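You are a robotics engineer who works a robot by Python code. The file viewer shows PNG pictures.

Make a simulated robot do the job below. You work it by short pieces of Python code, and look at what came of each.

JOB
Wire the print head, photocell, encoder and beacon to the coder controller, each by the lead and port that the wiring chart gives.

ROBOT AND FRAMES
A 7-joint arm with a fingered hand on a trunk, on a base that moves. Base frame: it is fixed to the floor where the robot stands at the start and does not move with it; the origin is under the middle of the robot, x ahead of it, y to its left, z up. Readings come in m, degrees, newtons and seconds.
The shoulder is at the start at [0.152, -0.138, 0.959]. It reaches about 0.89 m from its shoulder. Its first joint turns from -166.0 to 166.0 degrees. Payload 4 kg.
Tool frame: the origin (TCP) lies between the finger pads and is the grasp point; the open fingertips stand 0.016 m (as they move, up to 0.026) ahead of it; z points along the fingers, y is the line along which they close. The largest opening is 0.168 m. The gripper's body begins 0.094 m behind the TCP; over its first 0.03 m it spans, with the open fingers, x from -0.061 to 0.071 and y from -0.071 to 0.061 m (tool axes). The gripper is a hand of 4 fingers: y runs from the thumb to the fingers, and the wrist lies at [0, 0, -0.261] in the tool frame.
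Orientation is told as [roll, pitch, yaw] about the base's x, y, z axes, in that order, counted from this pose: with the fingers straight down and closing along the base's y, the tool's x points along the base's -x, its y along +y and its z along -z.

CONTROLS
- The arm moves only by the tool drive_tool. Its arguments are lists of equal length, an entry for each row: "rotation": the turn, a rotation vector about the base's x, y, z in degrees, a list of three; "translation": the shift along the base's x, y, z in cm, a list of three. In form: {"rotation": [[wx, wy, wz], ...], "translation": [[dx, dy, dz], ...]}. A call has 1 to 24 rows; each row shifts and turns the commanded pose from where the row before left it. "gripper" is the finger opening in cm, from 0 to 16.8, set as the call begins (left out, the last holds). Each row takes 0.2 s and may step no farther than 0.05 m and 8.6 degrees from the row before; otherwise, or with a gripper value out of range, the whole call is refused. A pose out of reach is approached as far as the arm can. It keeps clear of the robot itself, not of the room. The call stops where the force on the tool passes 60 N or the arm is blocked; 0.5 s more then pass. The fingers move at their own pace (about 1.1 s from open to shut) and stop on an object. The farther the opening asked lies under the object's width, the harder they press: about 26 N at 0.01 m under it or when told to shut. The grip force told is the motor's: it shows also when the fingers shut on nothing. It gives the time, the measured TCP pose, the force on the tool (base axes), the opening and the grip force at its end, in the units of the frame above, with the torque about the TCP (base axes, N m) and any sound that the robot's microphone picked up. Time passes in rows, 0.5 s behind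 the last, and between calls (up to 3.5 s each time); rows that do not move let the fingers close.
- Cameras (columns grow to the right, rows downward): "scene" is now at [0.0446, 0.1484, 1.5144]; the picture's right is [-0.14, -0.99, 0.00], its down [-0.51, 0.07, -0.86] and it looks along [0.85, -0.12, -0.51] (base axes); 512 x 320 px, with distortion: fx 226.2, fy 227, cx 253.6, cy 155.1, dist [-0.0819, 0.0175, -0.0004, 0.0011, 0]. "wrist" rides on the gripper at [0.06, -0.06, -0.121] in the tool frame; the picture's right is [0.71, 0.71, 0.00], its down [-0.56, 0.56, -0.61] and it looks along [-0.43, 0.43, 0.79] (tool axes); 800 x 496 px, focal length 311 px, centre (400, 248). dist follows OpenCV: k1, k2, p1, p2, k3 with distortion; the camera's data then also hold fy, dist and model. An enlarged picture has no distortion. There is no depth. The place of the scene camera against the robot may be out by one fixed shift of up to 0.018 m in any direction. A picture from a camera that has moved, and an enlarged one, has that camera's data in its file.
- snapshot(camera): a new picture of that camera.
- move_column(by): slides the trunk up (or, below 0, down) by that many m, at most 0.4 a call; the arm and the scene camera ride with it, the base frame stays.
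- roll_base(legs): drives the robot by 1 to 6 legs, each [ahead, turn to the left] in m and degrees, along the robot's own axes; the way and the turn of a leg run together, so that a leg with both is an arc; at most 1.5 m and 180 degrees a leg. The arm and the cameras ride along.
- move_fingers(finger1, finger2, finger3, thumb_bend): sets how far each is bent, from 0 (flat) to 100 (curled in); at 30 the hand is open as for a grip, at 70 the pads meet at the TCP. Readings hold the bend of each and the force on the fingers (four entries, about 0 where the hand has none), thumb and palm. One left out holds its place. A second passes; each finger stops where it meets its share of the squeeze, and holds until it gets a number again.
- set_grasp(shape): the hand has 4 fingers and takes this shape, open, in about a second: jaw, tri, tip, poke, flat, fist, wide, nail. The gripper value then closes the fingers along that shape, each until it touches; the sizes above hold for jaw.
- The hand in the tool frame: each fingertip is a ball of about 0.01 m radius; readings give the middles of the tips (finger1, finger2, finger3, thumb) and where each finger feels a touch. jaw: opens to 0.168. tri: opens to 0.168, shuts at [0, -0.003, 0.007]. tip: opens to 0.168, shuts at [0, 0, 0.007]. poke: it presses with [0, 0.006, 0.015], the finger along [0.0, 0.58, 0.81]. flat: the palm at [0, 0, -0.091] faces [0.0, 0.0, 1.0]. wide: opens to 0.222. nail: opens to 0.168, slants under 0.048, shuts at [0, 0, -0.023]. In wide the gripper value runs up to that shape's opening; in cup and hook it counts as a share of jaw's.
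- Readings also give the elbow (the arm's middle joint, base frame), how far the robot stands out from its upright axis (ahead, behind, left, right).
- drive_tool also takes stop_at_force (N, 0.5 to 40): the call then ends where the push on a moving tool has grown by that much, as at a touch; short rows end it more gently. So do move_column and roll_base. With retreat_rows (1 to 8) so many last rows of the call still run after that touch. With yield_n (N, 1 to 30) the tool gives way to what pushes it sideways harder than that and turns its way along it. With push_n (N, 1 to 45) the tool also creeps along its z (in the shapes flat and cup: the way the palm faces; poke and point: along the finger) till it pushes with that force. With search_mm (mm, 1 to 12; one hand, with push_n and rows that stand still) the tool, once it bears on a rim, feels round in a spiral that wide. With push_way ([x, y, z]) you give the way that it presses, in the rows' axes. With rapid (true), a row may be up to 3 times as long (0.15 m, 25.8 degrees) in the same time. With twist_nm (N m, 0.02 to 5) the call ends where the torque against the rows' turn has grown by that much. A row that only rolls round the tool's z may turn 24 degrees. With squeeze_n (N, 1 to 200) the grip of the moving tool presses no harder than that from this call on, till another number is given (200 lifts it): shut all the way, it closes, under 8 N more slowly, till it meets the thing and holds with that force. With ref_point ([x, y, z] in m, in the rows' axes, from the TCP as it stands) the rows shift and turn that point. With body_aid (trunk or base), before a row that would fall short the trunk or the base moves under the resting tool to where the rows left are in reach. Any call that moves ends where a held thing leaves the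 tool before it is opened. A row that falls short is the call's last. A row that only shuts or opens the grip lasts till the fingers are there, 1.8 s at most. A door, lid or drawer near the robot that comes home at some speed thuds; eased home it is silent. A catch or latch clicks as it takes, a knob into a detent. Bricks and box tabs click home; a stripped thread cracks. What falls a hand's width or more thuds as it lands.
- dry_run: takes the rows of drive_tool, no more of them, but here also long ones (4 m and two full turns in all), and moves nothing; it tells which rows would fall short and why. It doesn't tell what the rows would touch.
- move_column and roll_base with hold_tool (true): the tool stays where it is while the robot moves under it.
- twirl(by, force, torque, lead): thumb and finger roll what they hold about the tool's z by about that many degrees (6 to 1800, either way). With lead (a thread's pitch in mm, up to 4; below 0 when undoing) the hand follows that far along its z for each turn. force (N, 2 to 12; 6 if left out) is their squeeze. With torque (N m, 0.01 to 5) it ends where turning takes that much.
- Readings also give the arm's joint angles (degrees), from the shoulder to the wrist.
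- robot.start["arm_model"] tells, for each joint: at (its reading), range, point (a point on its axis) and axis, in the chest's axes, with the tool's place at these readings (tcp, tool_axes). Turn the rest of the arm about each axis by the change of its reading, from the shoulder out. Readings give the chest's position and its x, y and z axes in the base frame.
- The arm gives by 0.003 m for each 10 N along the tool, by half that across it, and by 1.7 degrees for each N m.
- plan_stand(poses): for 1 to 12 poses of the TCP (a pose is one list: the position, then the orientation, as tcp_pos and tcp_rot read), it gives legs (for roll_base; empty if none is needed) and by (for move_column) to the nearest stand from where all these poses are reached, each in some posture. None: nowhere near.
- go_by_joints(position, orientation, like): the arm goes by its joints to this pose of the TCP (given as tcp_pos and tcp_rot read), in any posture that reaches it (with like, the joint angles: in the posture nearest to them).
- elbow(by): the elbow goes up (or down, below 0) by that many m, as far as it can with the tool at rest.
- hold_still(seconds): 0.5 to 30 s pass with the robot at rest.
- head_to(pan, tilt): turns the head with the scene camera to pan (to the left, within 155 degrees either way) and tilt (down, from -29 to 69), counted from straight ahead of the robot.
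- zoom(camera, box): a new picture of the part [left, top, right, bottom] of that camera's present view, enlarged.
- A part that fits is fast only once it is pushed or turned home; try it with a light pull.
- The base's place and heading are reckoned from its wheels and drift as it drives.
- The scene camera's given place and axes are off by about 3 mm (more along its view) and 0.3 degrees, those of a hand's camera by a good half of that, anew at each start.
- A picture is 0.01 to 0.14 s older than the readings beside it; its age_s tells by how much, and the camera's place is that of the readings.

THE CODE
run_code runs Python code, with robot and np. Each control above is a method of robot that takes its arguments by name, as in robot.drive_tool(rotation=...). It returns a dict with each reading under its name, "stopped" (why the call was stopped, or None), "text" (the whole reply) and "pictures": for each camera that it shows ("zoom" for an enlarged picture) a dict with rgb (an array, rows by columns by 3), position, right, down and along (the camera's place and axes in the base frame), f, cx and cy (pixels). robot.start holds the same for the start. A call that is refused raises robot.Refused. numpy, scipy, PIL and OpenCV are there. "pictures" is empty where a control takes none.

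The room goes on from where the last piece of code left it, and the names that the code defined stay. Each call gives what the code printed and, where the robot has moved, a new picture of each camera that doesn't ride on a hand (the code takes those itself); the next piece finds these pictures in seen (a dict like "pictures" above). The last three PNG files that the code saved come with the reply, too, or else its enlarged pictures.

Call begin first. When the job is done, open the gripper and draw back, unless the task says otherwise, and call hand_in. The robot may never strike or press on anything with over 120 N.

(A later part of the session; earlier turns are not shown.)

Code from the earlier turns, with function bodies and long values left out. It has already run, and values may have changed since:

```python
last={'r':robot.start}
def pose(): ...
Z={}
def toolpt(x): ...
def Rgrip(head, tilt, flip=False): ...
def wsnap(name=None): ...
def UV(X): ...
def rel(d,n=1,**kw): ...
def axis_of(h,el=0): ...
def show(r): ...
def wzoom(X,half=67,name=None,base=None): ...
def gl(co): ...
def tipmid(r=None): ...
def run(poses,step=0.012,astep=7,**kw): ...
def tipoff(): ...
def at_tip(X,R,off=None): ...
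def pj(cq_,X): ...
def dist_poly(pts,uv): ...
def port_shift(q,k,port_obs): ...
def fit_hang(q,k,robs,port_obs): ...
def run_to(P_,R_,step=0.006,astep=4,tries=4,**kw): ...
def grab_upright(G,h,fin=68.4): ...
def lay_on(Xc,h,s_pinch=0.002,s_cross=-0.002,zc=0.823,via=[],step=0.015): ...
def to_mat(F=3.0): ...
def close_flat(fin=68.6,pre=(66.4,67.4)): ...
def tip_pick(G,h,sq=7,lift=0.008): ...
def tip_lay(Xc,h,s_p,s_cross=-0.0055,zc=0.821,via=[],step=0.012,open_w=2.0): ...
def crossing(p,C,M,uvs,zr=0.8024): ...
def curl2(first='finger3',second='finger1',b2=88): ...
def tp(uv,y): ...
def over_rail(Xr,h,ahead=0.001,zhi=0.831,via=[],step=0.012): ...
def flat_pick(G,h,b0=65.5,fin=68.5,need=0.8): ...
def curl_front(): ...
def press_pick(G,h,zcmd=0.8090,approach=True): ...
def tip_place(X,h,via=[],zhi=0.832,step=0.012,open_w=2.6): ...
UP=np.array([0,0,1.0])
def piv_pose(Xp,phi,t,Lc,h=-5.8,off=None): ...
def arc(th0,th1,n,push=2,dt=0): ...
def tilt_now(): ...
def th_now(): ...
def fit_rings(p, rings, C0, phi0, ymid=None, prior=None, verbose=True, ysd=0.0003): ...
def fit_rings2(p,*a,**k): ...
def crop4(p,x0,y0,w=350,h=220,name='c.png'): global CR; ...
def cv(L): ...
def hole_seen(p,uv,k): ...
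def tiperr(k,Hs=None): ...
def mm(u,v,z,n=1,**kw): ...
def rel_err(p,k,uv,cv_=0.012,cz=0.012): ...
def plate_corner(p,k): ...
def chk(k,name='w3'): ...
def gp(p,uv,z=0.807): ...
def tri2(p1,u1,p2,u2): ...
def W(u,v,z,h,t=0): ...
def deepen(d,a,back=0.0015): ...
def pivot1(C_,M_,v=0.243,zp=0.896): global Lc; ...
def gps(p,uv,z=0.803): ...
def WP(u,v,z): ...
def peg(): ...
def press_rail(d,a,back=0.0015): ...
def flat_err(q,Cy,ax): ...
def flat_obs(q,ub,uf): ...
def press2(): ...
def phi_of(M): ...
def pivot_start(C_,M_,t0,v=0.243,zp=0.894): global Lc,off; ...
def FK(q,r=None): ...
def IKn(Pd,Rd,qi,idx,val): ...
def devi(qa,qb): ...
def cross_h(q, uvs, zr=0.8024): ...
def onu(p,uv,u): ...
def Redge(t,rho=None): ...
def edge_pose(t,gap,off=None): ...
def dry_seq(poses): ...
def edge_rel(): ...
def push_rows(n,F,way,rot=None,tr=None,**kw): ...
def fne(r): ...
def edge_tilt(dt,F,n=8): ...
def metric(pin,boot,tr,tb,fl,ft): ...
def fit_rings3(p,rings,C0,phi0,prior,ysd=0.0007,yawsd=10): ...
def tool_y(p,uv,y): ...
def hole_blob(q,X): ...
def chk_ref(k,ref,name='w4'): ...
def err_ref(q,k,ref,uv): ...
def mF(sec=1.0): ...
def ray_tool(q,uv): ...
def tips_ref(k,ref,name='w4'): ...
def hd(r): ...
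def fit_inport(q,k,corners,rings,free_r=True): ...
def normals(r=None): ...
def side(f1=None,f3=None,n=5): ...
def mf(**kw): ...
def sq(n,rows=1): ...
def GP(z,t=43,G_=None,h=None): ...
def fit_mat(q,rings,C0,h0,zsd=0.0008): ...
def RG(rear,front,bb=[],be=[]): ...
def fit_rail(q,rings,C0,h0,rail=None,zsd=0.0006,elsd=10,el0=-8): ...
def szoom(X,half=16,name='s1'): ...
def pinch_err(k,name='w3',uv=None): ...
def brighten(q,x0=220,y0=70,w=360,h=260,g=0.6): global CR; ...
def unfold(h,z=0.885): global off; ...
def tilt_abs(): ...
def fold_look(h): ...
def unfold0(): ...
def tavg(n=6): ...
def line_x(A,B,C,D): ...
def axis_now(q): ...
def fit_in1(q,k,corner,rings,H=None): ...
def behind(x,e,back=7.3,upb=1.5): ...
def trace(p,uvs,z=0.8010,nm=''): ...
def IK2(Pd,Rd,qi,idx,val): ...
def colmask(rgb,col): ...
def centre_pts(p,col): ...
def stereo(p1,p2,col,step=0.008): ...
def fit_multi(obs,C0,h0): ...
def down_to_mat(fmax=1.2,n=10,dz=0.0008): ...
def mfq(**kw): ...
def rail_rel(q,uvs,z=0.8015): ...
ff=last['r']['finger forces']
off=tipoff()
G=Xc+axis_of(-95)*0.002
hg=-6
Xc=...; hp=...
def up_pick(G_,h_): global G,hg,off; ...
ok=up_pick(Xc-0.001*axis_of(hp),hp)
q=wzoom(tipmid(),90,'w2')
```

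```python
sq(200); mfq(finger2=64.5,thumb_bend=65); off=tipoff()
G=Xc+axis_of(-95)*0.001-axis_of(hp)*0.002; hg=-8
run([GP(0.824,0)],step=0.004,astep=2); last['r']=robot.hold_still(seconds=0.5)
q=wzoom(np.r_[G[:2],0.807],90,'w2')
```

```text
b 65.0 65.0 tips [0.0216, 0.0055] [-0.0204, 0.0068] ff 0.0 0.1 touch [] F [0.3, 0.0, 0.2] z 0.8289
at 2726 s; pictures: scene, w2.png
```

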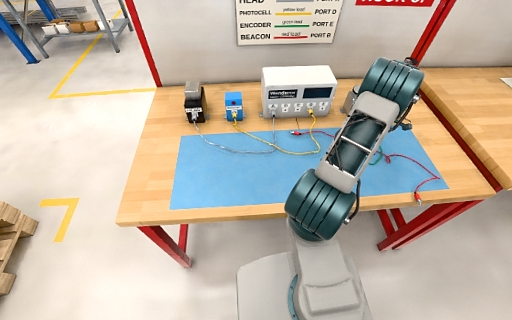

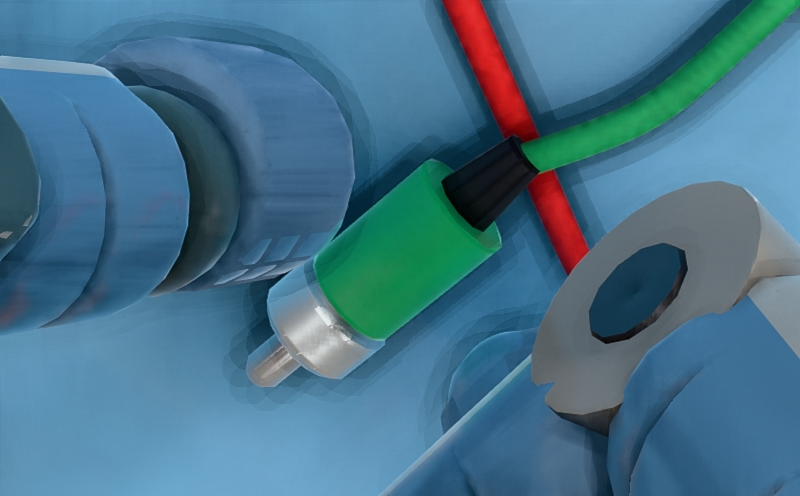

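```python
q=Z['w2']
Xc,hp=fit_mat(q,RG([(430,159),(428,175),(443,207),(468,234),(495,251),(501,238)],[(313,258),(322,290),(348,322),(381,340)],[(441,183),(454,208),(481,232)],[(514,135),(524,142),(540,172)]),np.r_[G[:2],0.807],-8)
def up_pick(G_,h_):
    global G,hg,off
    G=G_; hg=h_; sq(200); mfq(finger2=65.2,thumb_bend=65.5); off=tipoff()
    run([GP(0.822,0),GP(0.8155,0)],step=0.004,astep=2); tm=tipmid(); d=G-tm; d[2]=0; rel(d*0.7,1); print((tipmid()-G).round(4))
    down_to_mat()
    mfq(finger2=66.3,thumb_bend=66.6)
    sq(16); mfq(finger2=68.2,thumb_bend=68.9); mfq(finger2=68.2,thumb_bend=68.9)
    r=rel([0,0,0.003],3); show(r)
    r=rel([0,0,0.008],3); show(r); print(tipmid())
    ff=last['r']['finger forces']; return min(ff[1],ff[4])>2
ok=up_pick(Xc-0.004*axis_of(hp),hp); print(ok)
q=wzoom(tipmid(),90,'w2')
```

```text
rms 2.0 [ 0.735  -0.3733  0.806 ] head -9.9 el 0.6
tips at s -2.0 lat -3.8 z 0.8239
 b 65.0 65.0 tips [0.0193, 0.0066] [-0.0204, 0.0068] ff 0.1 0.1 touch [] F [-0.1, 0.6, 0.1] z 0.8311
t 2728.4 pos [0.7314, -0.37, 0.8217] rot [0.0, 0.2, -9.6] F [-0.7, -0.4, 0.0] M [0.01, -0.02, -0.02] w 0.0517 gf 0.0 stop None
[0.0008 0.0019 0.009 ]
z 0.8096 [0.1, 1.1, 0.0, 0.0, 0.2, 0.0] [None, [-0.0014, 0.0211, 0.0176], None, None]
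 b 66.0 65.0 tips [0.0182, 0.0074] [-0.0198, 0.0067] ff 1.1 0.2 touch [[-0.0023, 0.0186, 0.0183]] F [-0.2, 0.4, 2.2] z 0.8163
 b 69.0 66.0 tips [0.0106, 0.0063] [-0.0168, 0.0062] ff 2.4 3.3 touch [[-0.0007, 0.0043, 0.0084], [-0.0012, -0.0113, 0.0096]] F [-0.5, 0.5, 0.7] z 0.8158
 b 70.0 65.0 tips [0.0108, 0.0053] [-0.0188, 0.0066] ff 0.8 0.7 touch [[0.0004, 0.0029, 0.0064], [-0.0004, -0.0095, 0.0085]] F [-0.4, 0.7, 1.0] z 0.817
t 2737.7 pos [0.7309, -0.3715, 0.8211] rot [0.0, 0.2, -9.7] F [-0.6, -1.5, 1.7] M [-0.03, 0.0, 0.03] w 0.0498 gf 1.7 stop stopped in row 3: the held thing left the tool; the commanded pose is now the measured one
 b 67.0 69.0 tips [0.0166, 0.0066] [-0.0103, 0.0074] ff 0.4 2.1 touch [[-0.0005, 0.0078, 0.0124], [-0.0002, -0.0048, 0.0123]] F [-0.6, -1.5, 1.7] z 0.8211
t 2738.8 pos [0.7311, -0.3702, 0.823] rot [0.1, 0.2, -9.6] F [-0.6, 0.4, 1.0] M [-0.01, 0.01, 0.0] w 0.0498 gf 0.8 stop stopped in row 2: the held thing left the tool; the commanded pose is now the measured one
 b 69.0 67.0 tips [0.012, 0.0063] [-0.0146, 0.0064] ff 0.7 0.1 touch [[-0.0002, 0.0065, 0.0117]] F [-0.6, 0.4, 1.0] z 0.823
[ 0.73096179 -0.37148384  0.81664743]
False
at 2739 s; pictures: scene, w2.png
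```

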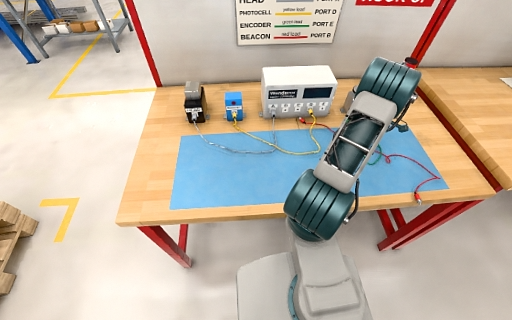

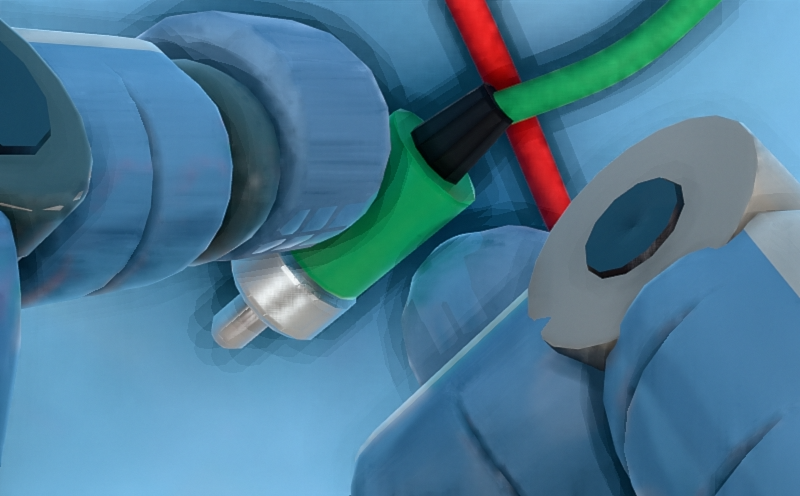

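```python
sq(200); mfq(finger2=64.5,thumb_bend=65); off=tipoff()
G=Xc-axis_of(hp)*0.003; hg=-9
run([GP(0.822,0)],step=0.004,astep=2); last['r']=robot.hold_still(seconds=0.5)
q=wzoom(np.r_[G[:2],0.807],90,'w2')
```

```text
b 64.0 65.0 tips [0.0227, 0.0072] [-0.0201, 0.0058] ff 0.0 0.0 touch [] F [0.4, -0.2, 0.1] z 0.8228
at 2742 s; pictures: scene, w2.png
```

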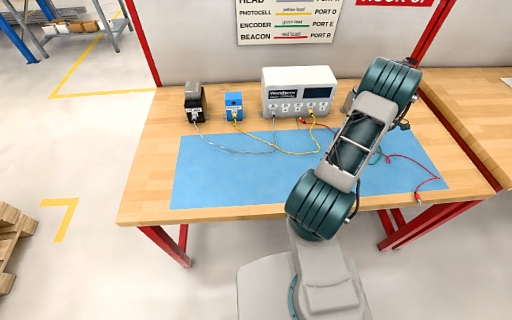

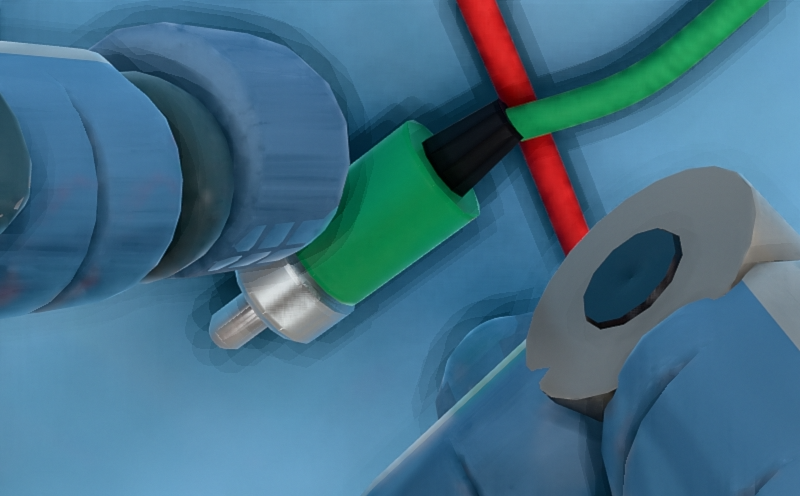

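```python
q=Z['w2']
Xc,hp=fit_mat(q,RG([(412,121),(409,137),(424,170),(448,199),(474,218),(480,205)],[(296,252),(310,278),(332,298),(354,304)],[(423,145),(436,172),(462,196)],[(497,99),(507,106),(522,138)]),np.r_[G[:2],0.807],-10)
def up_close(G_,h_):
    global G,hg,off
    G=G_; hg=h_; sq(200); mfq(finger2=65.2,thumb_bend=65.5); off=tipoff()
    run([GP(0.822,0),GP(0.8155,0)],step=0.004,astep=2); tm=tipmid(); d=G-tm; d[2]=0; rel(d*0.7,1); print((tipmid()-G).round(4))
    down_to_mat()
    mfq(finger2=66,thumb_bend=66.3)
    sq(9); mfq(finger2=72,thumb_bend=68.2)
    for i in range(3):
        ff=mfq(finger2=72)['finger forces']
        if min(ff[1],ff[4])>3.6: break
    last['r']=robot.hold_still(seconds=0.6); show(last['r'])
up_close(Xc-0.004*axis_of(hp),hp)
```

```text
rms 2.1 [ 0.7328 -0.3742  0.8055] head -13.5 el 0.4
tips at s -0.9 lat 1.5 z 0.8212
 b 65.0 65.0 tips [0.0207, 0.0071] [-0.0201, 0.0058] ff 0.0 0.0 touch [] F [-0.4, -0.4, -0.5] z 0.8267
t 2744.9 pos [0.7288, -0.3735, 0.8223] rot [0.0, -0.1, -13.2] F [-0.6, -0.6, 0.5] M [0.01, -0.02, -0.03] w 0.0516 gf 0.2 stop None
[-0.0001  0.0001  0.0103]
z 0.8111 [0.0, 0.4, 0.0, 0.1, 3.0, 0.0] [None, None, None, [0.0022, -0.0201, 0.0186]]
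 b 66.0 66.0 tips [0.0163, 0.0056] [-0.018, 0.0058] ff 2.4 0.9 touch [[0.0025, 0.018, 0.0176], [0.0032, -0.0177, 0.0161]] F [0.4, -0.8, 4.1] z 0.8171
 b 67.0 68.0 tips [0.0161, 0.0068] [-0.0139, 0.0075] ff 4.4 0.5 touch [[0.0021, 0.0161, 0.0165], [0.0001, -0.0064, 0.0097]] F [-0.2, 1.2, 4.0] z 0.8181
 b 67.0 67.0 tips [0.0155, 0.0077] [-0.0136, 0.006] ff 5.6 0.8 touch [[0.0007, 0.0141, 0.0168], [-0.0003, -0.0064, 0.01]] F [0.4, 1.0, 4.6] z 0.8177
 b 68.0 67.0 tips [0.0124, 0.0069] [-0.0168, 0.0069] ff 5.0 1.2 touch [[0.001, 0.0102, 0.0152], [-0.0003, -0.0075, 0.0097]] F [0.7, 0.7, 4.0] z 0.8174
 b 68.0 68.0 tips [0.0124, 0.0069] [-0.0155, 0.0084] ff 4.0 7.9 touch [[-0.0008, 0.0052, 0.009], [0.0006, -0.0101, 0.014]] F [-0.1, -0.3, 6.2] z 0.8186
 b 68.0 68.0 tips [0.0124, 0.0069] [-0.0142, 0.0073] ff 6.8 5.7 touch [[0.0002, 0.0075, 0.0111], [-0.0011, -0.0071, 0.0099]] F [-0.8, -0.3, 3.4] z 0.8181
at 2757 s; pictures: scene
```

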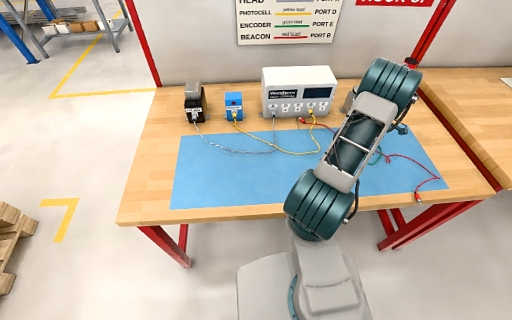

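```python
r=rel([0,0,0.003],3); show(r)
r=rel([0,0,0.008],3); show(r); print(tipmid())
last['r']=robot.hold_still(seconds=0.6); show(last['r'])
q=wzoom(tipmid(),90,'w2')
```

```text
t 2758.1 pos [0.7291, -0.3735, 0.8198] rot [0.0, -0.1, -13.3] F [-0.1, 0.8, -0.2] M [-0.02, 0.03, 0.01] w 0.051 gf 1.3 stop None
 b 69.0 67.0 tips [0.0121, 0.0052] [-0.0153, 0.0074] ff 1.2 1.2 touch [[0.0, 0.0048, 0.0107], [0.0004, -0.0083, 0.0096]] F [-0.1, 0.8, -0.2] z 0.8198
t 2759.4 pos [0.73, -0.3729, 0.8271] rot [0.0, -0.2, -13.3] F [-0.7, -0.8, 0.8] M [-0.05, 0.03, -0.02] w 0.0498 gf 0.7 stop stopped in row 3: the held thing left the tool; the commanded pose is now the measured one
 b 71.0 68.0 tips [0.0067, 0.004] [-0.0139, 0.006] ff 0.0 0.7 touch [[0.0001, -0.0099, 0.0137]] F [-0.7, -0.8, 0.8] z 0.8271
[ 0.72909149 -0.37638445  0.82209968]
 b 72.0 68.0 tips [0.0067, 0.004] [-0.0133, 0.0071] ff 0.0 1.0 touch [[-0.0006, -0.0091, 0.0134]] F [0.4, 0.7, 1.1] z 0.8275
at 2760 s; pictures: scene, w2.png
```

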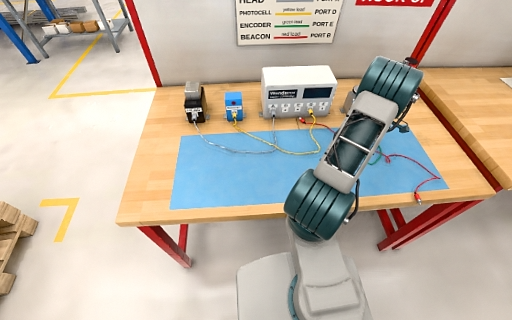

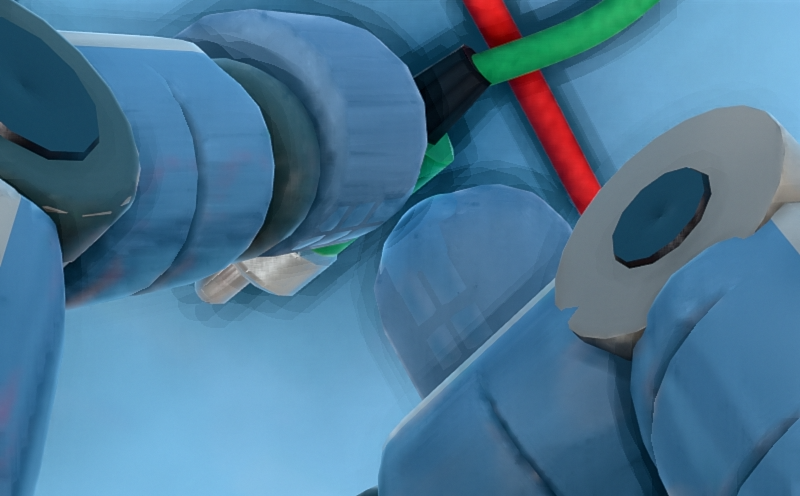

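```python
sq(200); mfq(finger2=63,thumb_bend=63); off=np.array([0,0,0.007])
G=Xc-axis_of(hp)*0.003; hg=-10
u0=UV(G)
run([GP(0.85,0),W(u0[0]-0.03,u0[1],0.875,0)],step=0.01,astep=3)
unfold0()
r=robot.drive_tool(rotation=[[0,0,0]]*2,translation=[[0,0,0]]*2,gripper=2.0); last['r']=r
G=Xc+axis_of(-100)*0.004-axis_of(hp)*0.003; hg=-6
run([GP(0.86,0),GP(0.828,0)],step=0.008,astep=3); last['r']=robot.hold_still(seconds=0.5); print(last['r']['fingertips'],last['r']['finger forces'])
q=wzoom(np.r_[G[:2],0.807],90,'w2')
```

```text
b 64.0 63.0 tips [0.0227, 0.0066] [-0.0239, 0.0068] ff 0.1 0.0 touch [] F [-0.2, -0.1, -0.7] z 0.8267
[100.0, 57.0, 0.0, 57.0] [-0.0007, 0.0361, 0.007] [0.0002, -0.0374, 0.0065] [0.1, 0.1, 0.0, 0.1, 0.0, 0.0] None F [1.5, 0.5, 0.3]
[10.0, 57.0, 0.0, 57.0] [[0.1173, -0.0009, -0.0088], [-0.0005, 0.0372, 0.0068], [-0.1269, 0.0, -0.0144], [0.0002, -0.0374, 0.0065]] [0.1, 0.0, 0.1, 0.1, 0.0, 0.0] None
[5.0, 65.0, 5.0, 65.0] [-0.2, -0.3, -0.3] [-1.4, 47.6, 31.1, 86.4, -0.1, 62.2, -140.6]
[[0.1242, -0.0006, -0.0126], [0.0003, 0.0196, 0.0061], [-0.1244, -0.0002, -0.0115], [-0.0007, -0.0191, 0.007]] [0.1, 0.0, 0.0, 0.1, 0.0, 0.0]
at 2779 s; pictures: scene, w2.png
```

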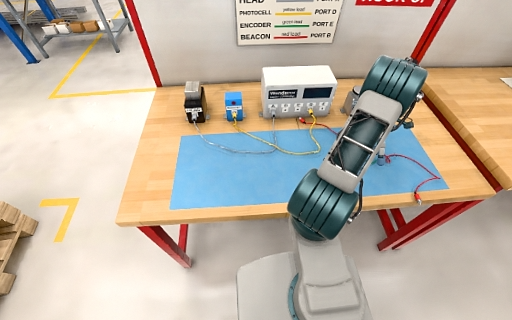

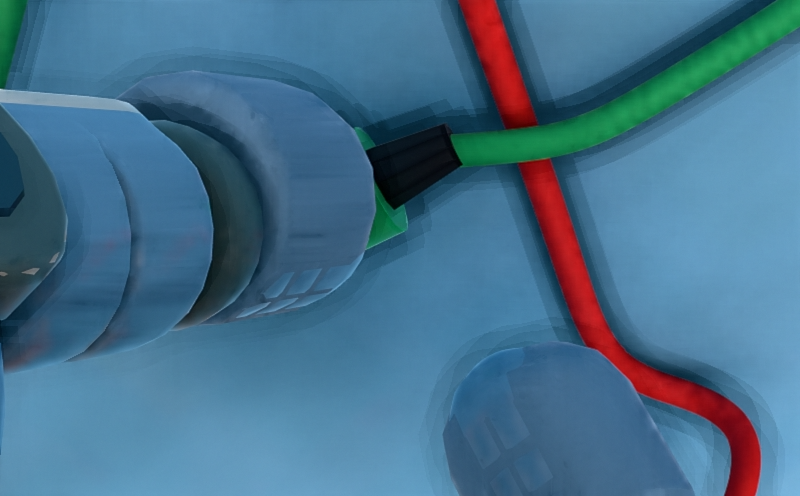

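```python
print(UV(tipmid()),UV(toolpt(last['r']['fingertips'][2])))
X0=gp(Z['w2'],(382,180),0.807); print(UV(X0))
u0=UV(X0)
run([W(u0[0]-0.02,UV(tipmid())[1],0.84,-6),W(u0[0]-0.025,u0[1]+0.005,0.868,-6),W(u0[0]-0.01,u0[1]-0.012,0.868,-6)],step=0.008,astep=3); last['r']=robot.hold_still(seconds=0.5); print(last['r']['finger forces'])
q=wzoom(X0+axis_of(-15)*0.01,90,'w2'); w=wsnap('w')
```

```text
[-0.16370647 -0.23439784  0.8282514 ] [-0.03950647 -0.23494234  0.8462988 ]
[-0.16611526 -0.24051521  0.807     ]
[0.0, 0.0, 0.0, 0.1, 0.0, 0.1]
at 2782 s; pictures: scene, w2.png, w.png
```

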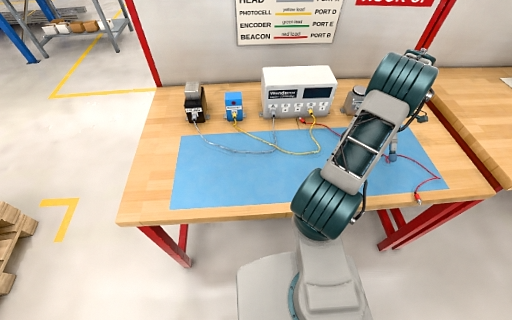

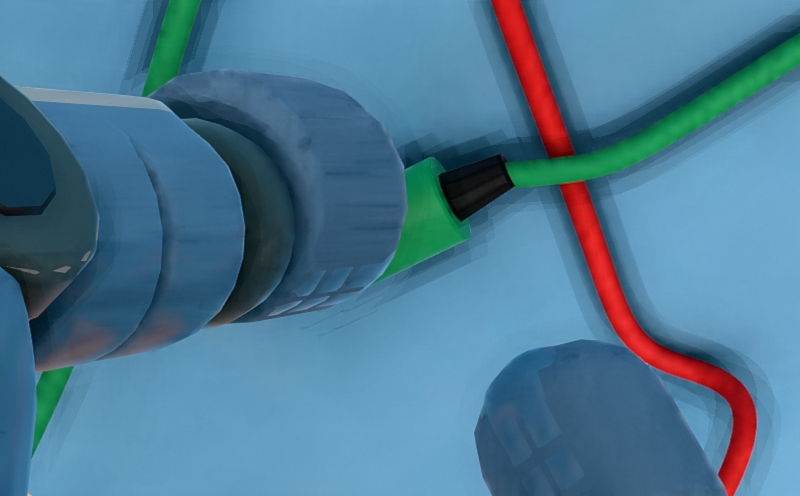

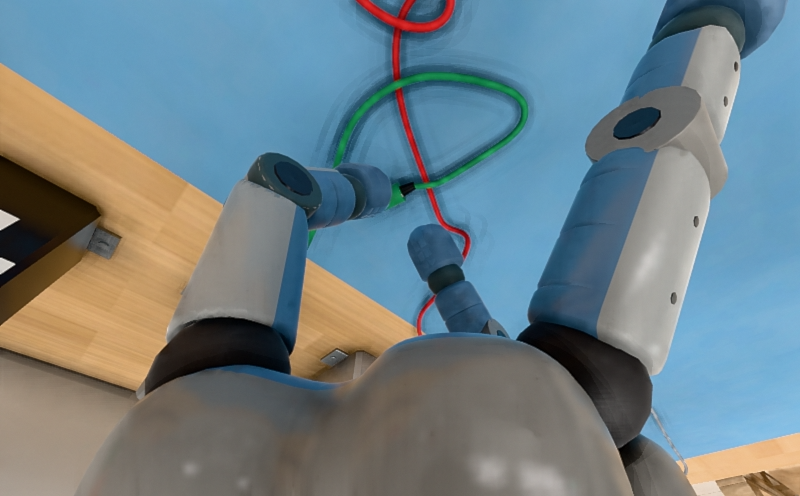

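```python
run([W(-0.172,-0.28,0.868,-10)],step=0.008,astep=3); last['r']=robot.hold_still(seconds=0.5); print(last['r']['finger forces'])
q=wzoom(X0+axis_of(-15)*0.01,80,'w2'); w=wsnap('w')
```

```text
[0.0, 0.0, 0.1, 0.0, 0.0, 0.1]
at 2784 s; pictures: scene, w2.png, w.png
```

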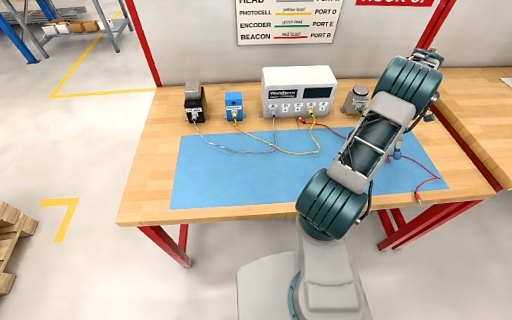

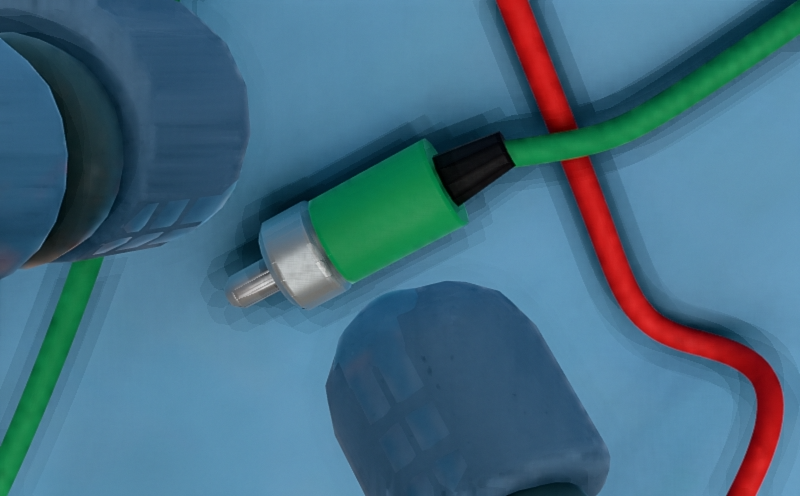

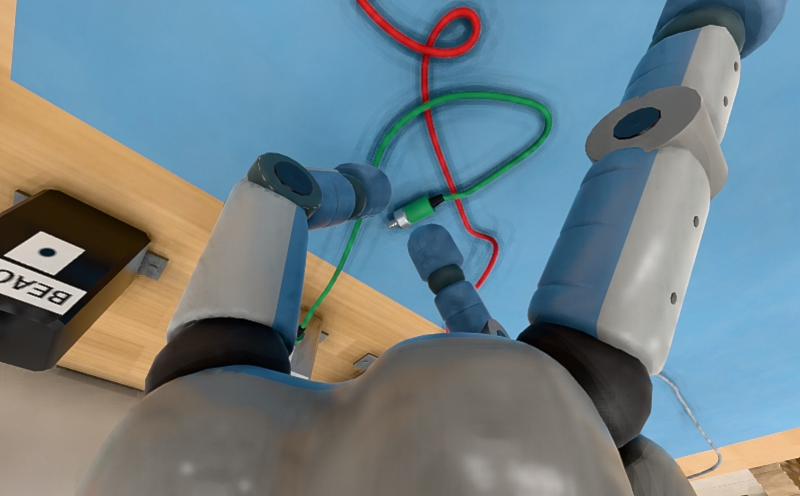

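```python
q=Z['w2']
Xc,hp=fit_mat(q,RG([(423,139),(424,158),(436,188),(452,215),(463,227),(467,213)],[(309,202),(316,232),(333,264),(352,283)],[(433,160),(442,183),(459,205)],[(498,132),(505,140),(514,164)]),X0,-20)
print(UV(Xc))
for hh in (hp,-30,-35,0,5):
    R=Rgrip(hh,0); G=Xc-0.004*axis_of(hp); P=at_tip([G[0],G[1],0.811],R,np.array([0,0,0.007])); print(round(hh),UV(P+R@np.array([-0.1244,0,-0.012])).round(3))
```

```text
rms 2.9 [ 0.735  -0.3869  0.8059] head -22.6 el 0.2
tips at s -5.1 lat -36.1 z 0.8701
[-0.15614272 -0.24368392  0.80585822]
-23 [-0.041 -0.279  0.83 ]
-30 [-0.047 -0.294  0.83 ]
-35 [-0.051 -0.303  0.83 ]
0 [-0.036 -0.23   0.83 ]
5 [-0.038 -0.219  0.83 ]
at 2784 s; pictures: none, as the robot has not moved
```

```python
G=Xc-0.004*axis_of(hp); hg=-29; off=np.array([0,0,0.007])
run([GP(0.868,0),GP(0.84,0)],step=0.008,astep=3); print(last['r']['finger forces'])
G[2]=0.807
ok=tip_pick(G,-29,4); print(ok,last['r']['finger forces'])
last['r']=robot.hold_still(seconds=0.5)
q=wzoom(tipmid(),110,'w2')
```

```text
[0.0, 0.0, 0.0, 0.0, 0.1, 0.1]
t 2787.8 pos [0.731, -0.3848, 0.8224] rot [0.0, 0.0, -29.1] F [-1.1, 0.1, -0.5] M [0.02, -0.06, -0.03] w 0.0188 gf 0.1 stop None
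t 2789.5 pos [0.7286, -0.3843, 0.8179] rot [0.0, -0.1, -29.1] F [-0.2, 0.5, 0.9] M [0.02, 0.02, 0.01] w 0.0187 gf 0.1 stop stopped in row 6: the force on the tool changed by as much as was asked; the commanded pose now lies on the row's line, as far along as the tool got
tips [ 0.7285 -0.385   0.8108] err [-2.7 -1. ]
 b 68.0 68.0 tips [0.0132, 0.0075] [-0.0137, 0.007] ff 6.0 4.1 touch [[0.0007, 0.0095, 0.0113], [0.0009, -0.0071, 0.0095]] F [0.5, 0.9, 2.0] z 0.8179
[ 0.72866423 -0.38492186  0.81065036]
t 2792.1 pos [0.7288, -0.385, 0.8257] rot [0.0, -0.1, -29.1] F [-0.9, 0.0, -0.3] M [-0.02, -0.03, 0.02] w 0.0079 gf 4.7 stop None
 b 68.0 68.0 tips [0.0132, 0.0075] [-0.0137, 0.007] ff 3.7 3.6 touch [[-0.0006, 0.0064, 0.0099], [0.0015, -0.0064, 0.0087]] F [-0.9, 0.0, -0.3] z 0.8257
True [0.0, 3.7, 0.0, 0.1, 3.6, 0.0]
at 2793 s; pictures: scene, w2.png
```

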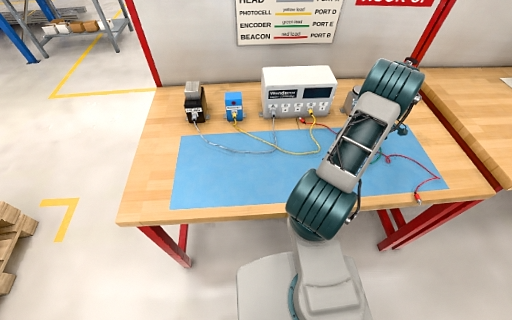

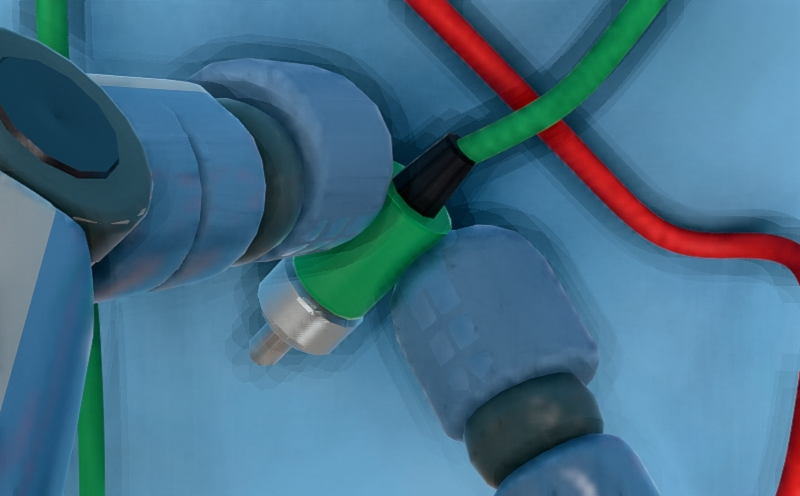

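```python
PR=trace(Z['w2'],[(430,10),(520,92),(570,147),(620,195),(665,235),(720,245)],0.8015)
off=tipoff()
Xr=PR[1]*0.6+PR[2]*0.4; ur=UV(Xr); print(ur)
run([W(-0.175,-0.245,0.83,-29),W(-0.195,-0.255,0.855,-25),W(-0.21,-0.275,0.855,5),W(-0.215,-0.275,0.84,22),W(ur[0]-0.017,ur[1]-0.012,0.827,23),W(ur[0]-0.002,ur[1],0.823,23)],step=0.008,astep=4); show(last['r'])
last['r']=robot.hold_still(seconds=0.5); print(last['r']['joint angles'],last['r']['finger forces'])
q=wzoom(tipmid()-np.array([0,0,0.008]),120,'w2')
```

```text
[-0.186 -0.247] 63
 [-0.18  -0.231] 58
 [-0.175 -0.22 ] 62
 [-0.17  -0.209] 64
 [-0.166 -0.199] 94
 [-0.168 -0.19 ]
[-0.17785232 -0.22657005  0.8015    ]
 b 68.0 68.0 tips [0.0132, 0.0075] [-0.0137, 0.007] ff 3.8 3.8 touch [[0.0001, 0.0071, 0.0092], [-0.0011, -0.007, 0.0095]] F [0.2, 0.4, -0.1] z 0.8303
[-0.3, 44.1, 37.6, 86.6, 0.0, 56.0, -161.6] [0.1, 3.8, 0.0, 0.0, 3.8, 0.1]
at 2800 s; pictures: scene, w2.png
```

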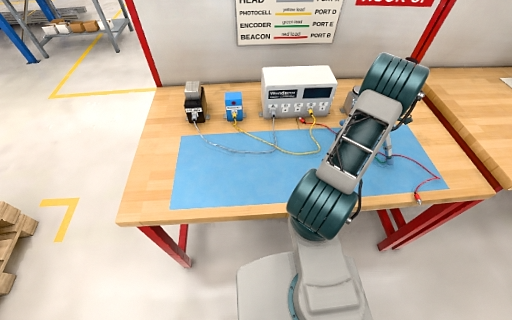

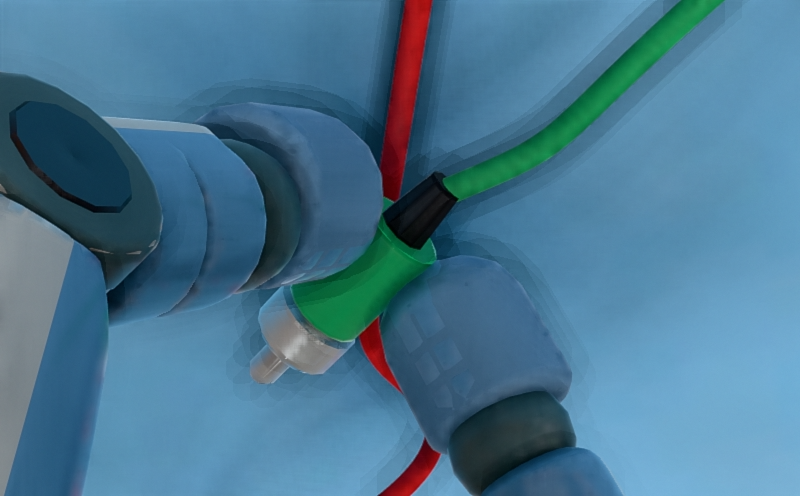

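```python
q=Z['w2']
f_,l_,tm=rail_rel(q,[(417,5),(404,90),(391,185),(370,335),(380,362),(396,386)])
rings=RG([(385,199),(381,215),(391,240),(410,259),(430,265),(437,252)],[(291,287),(297,310),(318,333),(345,341),(355,338)],[(384,216),(396,238),(418,249)],[(437,172),(447,178),(458,199)])
Ct,Mt=fit_rings3(q,rings,[-0.004,0,0.011],0,-0.004)
```

```text
[[-26.7, -18.6], [-16.1, -10.4], [-2.8, 0.0], [21.9, 19.6], [25.1, 25.4], [27.2, 31.8]] tips z 0.8229
rms 1.4 [ 1.9  1.5  0.3 -0.6] C [-0.0054  0.0014  0.0129] pitch -1.4 yaw 3.5 pinch s -5.1 off 5.8 pin [-0.0323  0.003   0.0123]
at 2800 s; pictures: none, as the robot has not moved
```

```python
G=tm-f_*0.0045; hg=19; off=tipoff()
run([GP(0.8215,0)],step=0.002,astep=2); print((tipmid()-G).round(4))
r=rel([0,0,-0.009],9,stop_at_force=0.9); show(r); print(tipmid(),(tipmid()-G).round(4))
q=wzoom(tipmid()-np.array([0,0,0.004]),100,'w1')
sq(200); mfq(finger2=67,thumb_bend=67.6); mfq(finger2=66,thumb_bend=66.4); mfq(finger2=64,thumb_bend=64.3)
last['r']=robot.hold_still(seconds=1.0)
q=wzoom(tipmid()-np.array([0,0,0.004]),100,'w2')
```

```text
[ 0.0004  0.0001 -0.002 ]
t 2803.3 pos [0.7133, -0.3689, 0.8215] rot [-0.3, 0.1, 19.1] F [0.1, -0.3, 1.5] M [0.0, 0.02, 0.01] w 0.0085 gf 3.9 stop stopped in row 9: the force on the tool changed by as much as was asked; the commanded pose now lies on the row's line, as far along as the tool got
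 b 68.0 68.0 tips [0.0132, 0.0075] [-0.0137, 0.007] ff 4.3 4.2 touch [[-0.0003, 0.0068, 0.0093], [-0.0002, -0.0077, 0.0093]] F [0.1, -0.3, 1.5] z 0.8215
[ 0.71357126 -0.3691108   0.81425107] [ 0.0006 -0.0007 -0.0086]
 b 67.0 67.0 tips [0.016, 0.0072] [-0.0157, 0.0074] ff 0.1 0.1 touch [] F [-0.1, 0.5, -0.3] z 0.8222
 b 66.0 66.0 tips [0.0185, 0.0067] [-0.0188, 0.0065] ff 0.1 0.0 touch [] F [-0.3, 0.0, 0.4] z 0.8222
 b 64.0 64.0 tips [0.0217, 0.0066] [-0.0215, 0.0068] ff 0.0 0.1 touch [] F [0.4, -0.8, 0.1] z 0.8222
at 2808 s; pictures: scene, w1.png, w2.png
```

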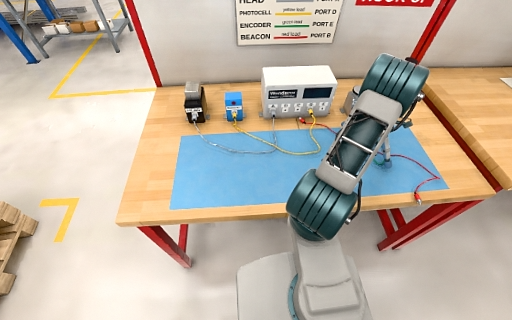

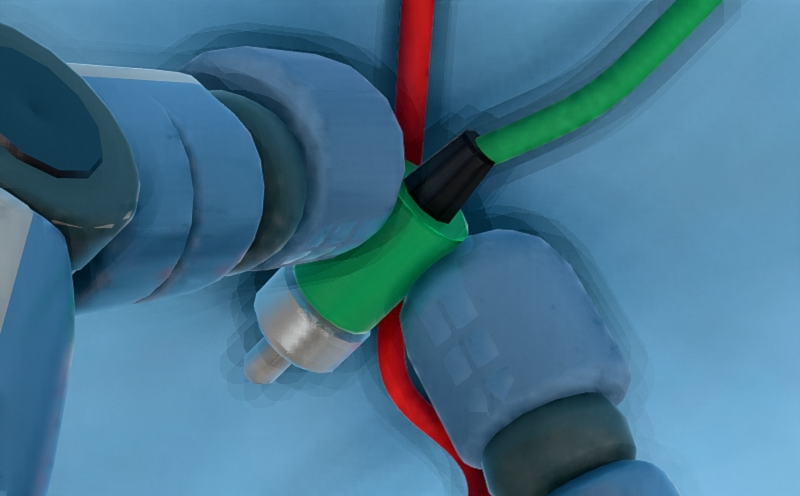

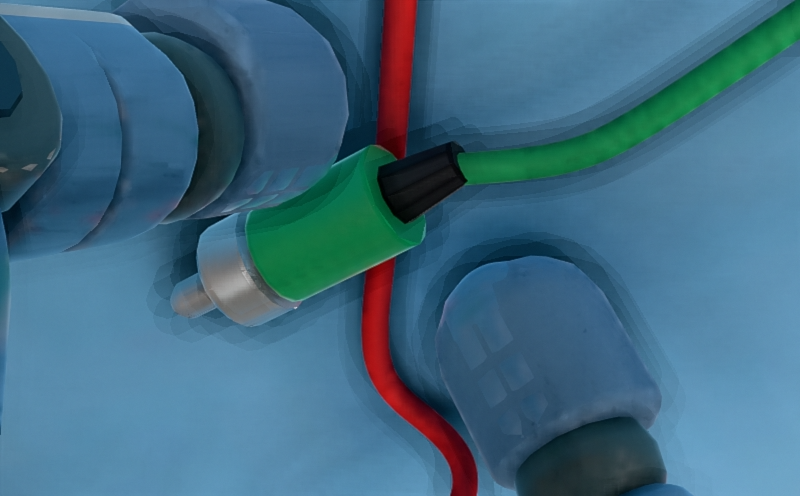

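```python
q=Z['w2']
Xc,hp,el=fit_rail(q,RG([(372,145),(364,165),(372,198),(392,228),(412,246),(425,236)],[(246,215),(249,250),(270,285),(298,301)],[(378,170),(385,197),(404,220)],[(455,142),(462,152),(466,182)]),np.r_[tipmid()[:2],0.81],5,rail=[(394,130),(377,320)],zsd=0.0004)
rel([0,0,0.012],4); rel(-l_*0.008,2); last['r']=robot.hold_still(seconds=0.8)
q=wzoom(Xc,90,'w2')
```

```text
rms 2.7 [ 0.7189 -0.3711  0.8104] head 8.8 el -10.5
tips s -6.9 lat 3.5 up 2.4
rail crosses at s -8.6 angle 51, axis z there 0.8119
t 2809.4 pos [0.7136, -0.3694, 0.8338] rot [-0.3, 0.0, 19.1] F [-0.6, 0.8, 0.2] M [0.01, 0.02, 0.02] w 0.1008 gf 0.1 stop None
t 2810.1 pos [0.7167, -0.3756, 0.834] rot [-0.3, 0.1, 19.1] F [-0.1, -0.4, -0.1] M [-0.02, 0.01, -0.01] w 0.1008 gf 0.1 stop None
at 2811 s; pictures: scene, w2.png
```

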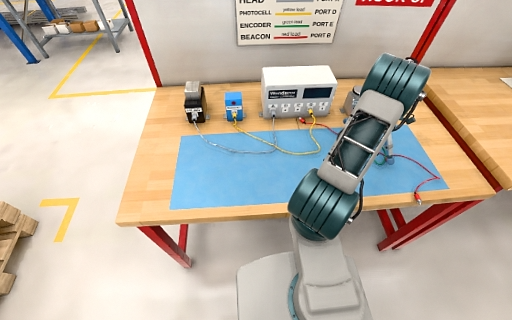

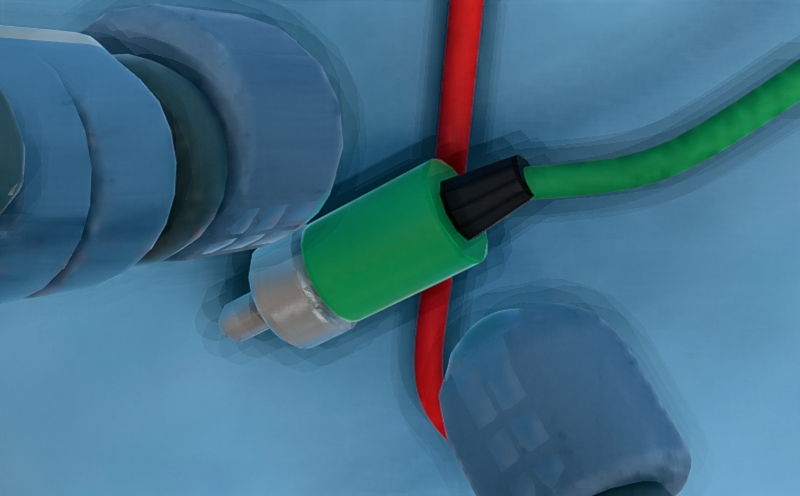

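```python
q=Z['w2']; Z['w0']=q
r0_=RG([(436,159),(427,178),(434,210),(452,243),(473,264),(486,252)],[(303,228),(303,262),(322,299),(352,322)],[(441,186),(447,212),(467,239)],[(519,155),(526,165),(531,197)])
Xc,hp,el=fit_rail(q,r0_,Xc,hp,rail=[(455,140),(432,320)],zsd=0.0004)
u0=UV(Xc); off=np.array([0,0,0.007])
run([W(u0[0]-0.005,u0[1],0.85,15),W(u0[0]-0.03,u0[1],0.875,12)],step=0.01,astep=3)
mf(finger2=57,thumb_bend=57); sq(200); side(f1=100,f3=0)
mfq(finger2=64,thumb_bend=64.3); off=tipoff()
G=Xc-0.0055*axis_of(hp); hg=hp
run([GP(0.865,15),GP(0.85,43),GP(0.822,43)],step=0.008,astep=4); last['r']=robot.hold_still(seconds=0.5); show(last['r']); print(last['r']['joint angles'])
q=wzoom(Xc,67,'w2')
```

```text
rms 1.9 [ 0.7206 -0.3683  0.8095] head 8.5 el -8.7
tips s -6.7 lat -5.7 up 17.8
rail crosses at s -8.9 angle 51, axis z there 0.8108
[14.0, 56.0, 13.0, 56.0] [-0.0004, 0.0381, 0.0072] [-0.0001, -0.039, 0.007] [0.0, 0.0, 0.0, 0.0, 0.0, 0.0] None F [-0.3, 0.4, -0.2]
[98.0, 56.0, 0.0, 56.0] [[-0.0241, 0.0005, -0.0462], [-0.0004, 0.0381, 0.0072], [-0.1267, 0.0001, -0.0153], [-0.0001, -0.039, 0.007]] [0.1, 0.0, 0.0, 0.0, 0.1, 0.0] None
 b 64.0 64.0 tips [0.0211, 0.0069] [-0.0213, 0.0072] ff 0.0 0.0 touch [] F [-0.9, -0.4, -0.2] z 0.8822
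 b 64.0 64.0 tips [0.0211, 0.0069] [-0.0213, 0.0072] ff 0.0 0.0 touch [] F [0.2, 0.3, 0.1] z 0.8258
[7.5, 67.9, 37.8, 111.0, -47.3, 21.4, -156.6]
at 2825 s; pictures: scene, w2.png
```

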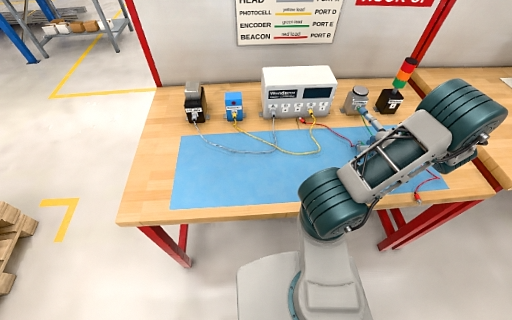

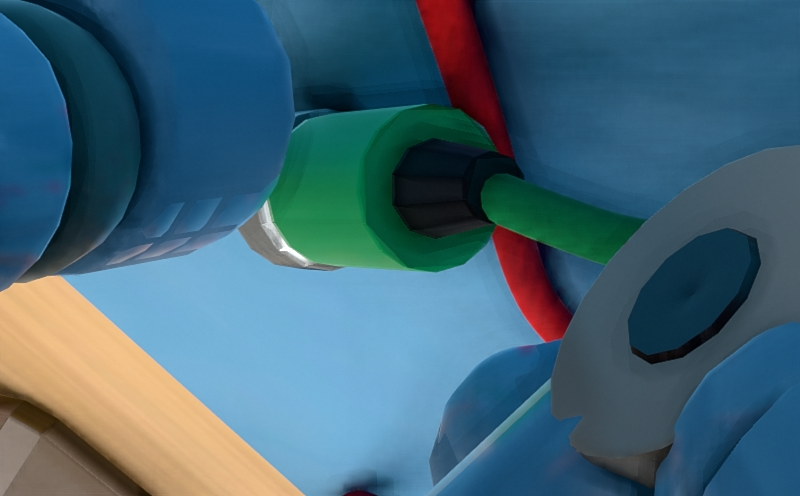

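```python
q=Z['w2']
r1_=RG([(425,104),(395,115),(372,145),(362,185),(368,228),(392,260),(415,271),(440,271),(470,258),(492,235),(462,112),(488,132)],[(325,113),(295,130),(272,170),(268,205),(282,240),(310,263)],[(435,139),(408,150),(393,178),(394,208),(412,230),(435,238)],[(520,170),(505,155),(484,152),(468,170),(466,198),(480,218)])
X1,h1,e1=fit_rail(q,r1_,Xc,hp,rail=[(470,80),(520,270)],zsd=0.0005)
fit_multi([(q,r1_)],X1,h1); fit_multi([(q,r1_),(Z['w0'],r0_)],X1,h1)
rail_rel(q,[(445,10),(470,80),(520,265),(540,312),(560,335)]); print(Xc,q['tcp'][0],pose()[0])
```

```text
rms 1.9 [ 0.7208 -0.3708  0.8086] head 9.1 el -7.1
tips s -7.3 lat 1.5 up 10.4
rail crosses at s -10.7 angle 49, axis z there 0.8099
rms 1.8 [ 0.7216 -0.3703  0.8082] [ 8.9 -7. ]
rms 6.7 [ 0.7217 -0.3698  0.8082] [ 9.1 -6.4]
[[-11.9, -12.3], [-6.6, -5.0], [13.0, 18.2], [18.0, 25.6], [18.9, 29.5]] tips z 0.8198
[ 0.72062495 -0.36828015  0.80950489] [ 0.70993455 -0.37087839  0.8249632 ] [ 0.7106 -0.3701  0.8258]
at 2825 s; pictures: none, as the robot has not moved
```

```python
Xc,hp=X1,h1; hg=hp
P_,R_=q['tcp']; corr_=pose()[0]-P_
G=Xc-0.006*axis_of(hp)-np.cross(UP,axis_of(hp))*0.0005
mfq(finger2=65,thumb_bend=65.3); off=tipoff()
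run([GP(0.8148,43)],step=0.002,astep=2); print((tipmid()-G).round(4))
down_to_mat(dz=0.0007,n=6); print((tipmid()-G).round(4))
r=rel([0,0,0.0003],1)
q=wzoom(Xc,67,'w1')
mfq(finger2=66.3,thumb_bend=66.6)
q=wzoom(Xc,67,'w2')
```

```text
b 65.0 65.0 tips [0.0193, 0.0071] [-0.0204, 0.0072] ff 0.0 0.0 touch [] F [0.3, -0.5, -0.8] z 0.8258
[ 0.0004 -0.0001  0.0069]
z 0.812 [0.1, 1.4, 0.0, 0.1, 0.1, 0.0] [None, [0.0062, 0.0212, 0.0181], None, None]
[-0.0016  0.0008  0.0034]
t 2831.4 pos [0.7088, -0.372, 0.8164] rot [-0.4, -43.0, 9.4] F [-1.1, -0.2, 0.9] M [0.0, -0.01, 0.0] w 0.051 gf 0.1 stop None
 b 67.0 66.0 tips [0.0174, 0.006] [-0.0185, 0.0067] ff 0.1 0.7 touch [[0.0061, -0.0178, 0.0174]] F [-0.3, 0.5, 0.3] z 0.8161
at 2833 s; pictures: scene, w1.png, w2.png
```

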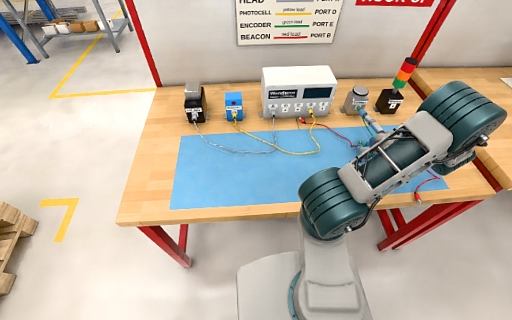

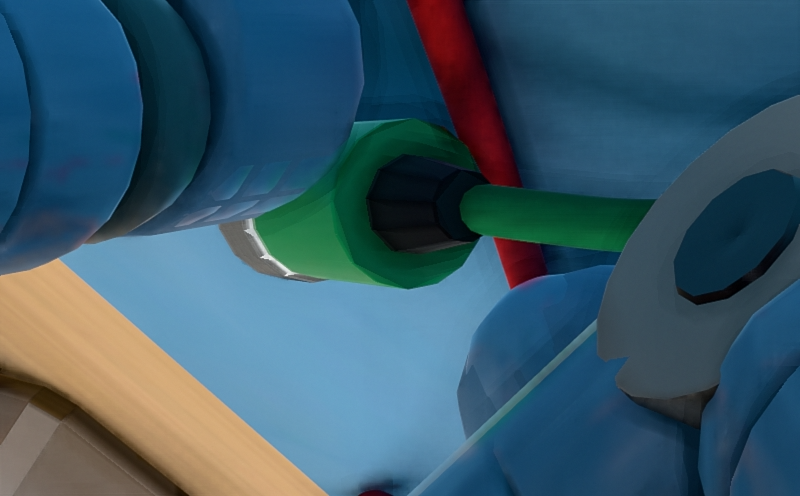

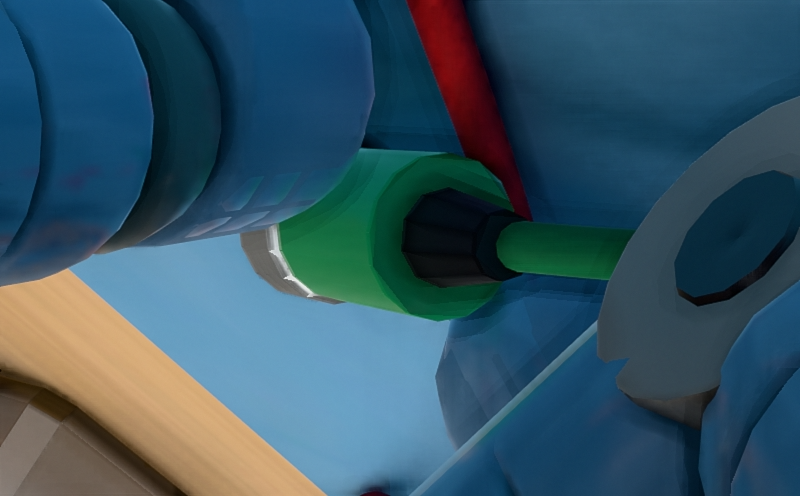

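```python
q=Z['w2']
r1_=RG([(437,153),(403,165),(378,200),(371,243),(380,287),(407,313),(445,321),(478,308),(500,285),(475,160),(503,185)],[(280,225),(281,248),(295,277),(315,294)],[(447,188),(420,196),(403,220),(402,250),(417,276),(443,286)],[(522,218),(503,209),(484,218),(474,243),(480,270),(500,281)])
X1,h1,e1=fit_rail(q,r1_,Xc,hp,rail=[(450,50),(500,170)],zsd=0.001)
rail_rel(q,[(437,10),(462,80),(495,160)])
```

```text
rms 1.5 [ 0.7214 -0.3697  0.8096] head 8.6 el -7.7
tips s -8.0 lat -1.7 up 1.9
rail crosses at s -10.2 angle 55, axis z there 0.8110
[[-12.8, -13.6], [-7.0, -6.4], [-0.1, 3.0]] tips z 0.8126
at 2833 s; pictures: none, as the robot has not moved
```

```python
r=rel(axis_of(9)*0.0016+np.array([0,0,0.0002]),2); show(r)
sq(8); mfq(finger2=72,thumb_bend=68.2)
q=wzoom(Xc,67,'w2'); print(tipmid())
```

```text
t 2834.1 pos [0.7106, -0.3716, 0.8178] rot [-0.5, -43.0, 9.5] F [0.9, -0.2, 0.1] M [0.01, 0.01, 0.01] w 0.051 gf 0.0 stop None
 b 66.0 66.0 tips [0.0178, 0.0074] [-0.0169, 0.0071] ff 0.4 0.0 touch [[0.0066, 0.0189, 0.0183]] F [0.9, -0.2, 0.1] z 0.8178
 b 66.0 69.0 tips [0.017, 0.0063] [-0.0127, 0.0073] ff 3.7 2.2 touch [[0.003, 0.0116, 0.0122], [0.001, -0.0048, 0.0075]] F [0.0, -0.6, 2.0] z 0.8183
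[ 0.71457795 -0.3690812   0.81325306]
at 2836 s; pictures: scene, w2.png
```

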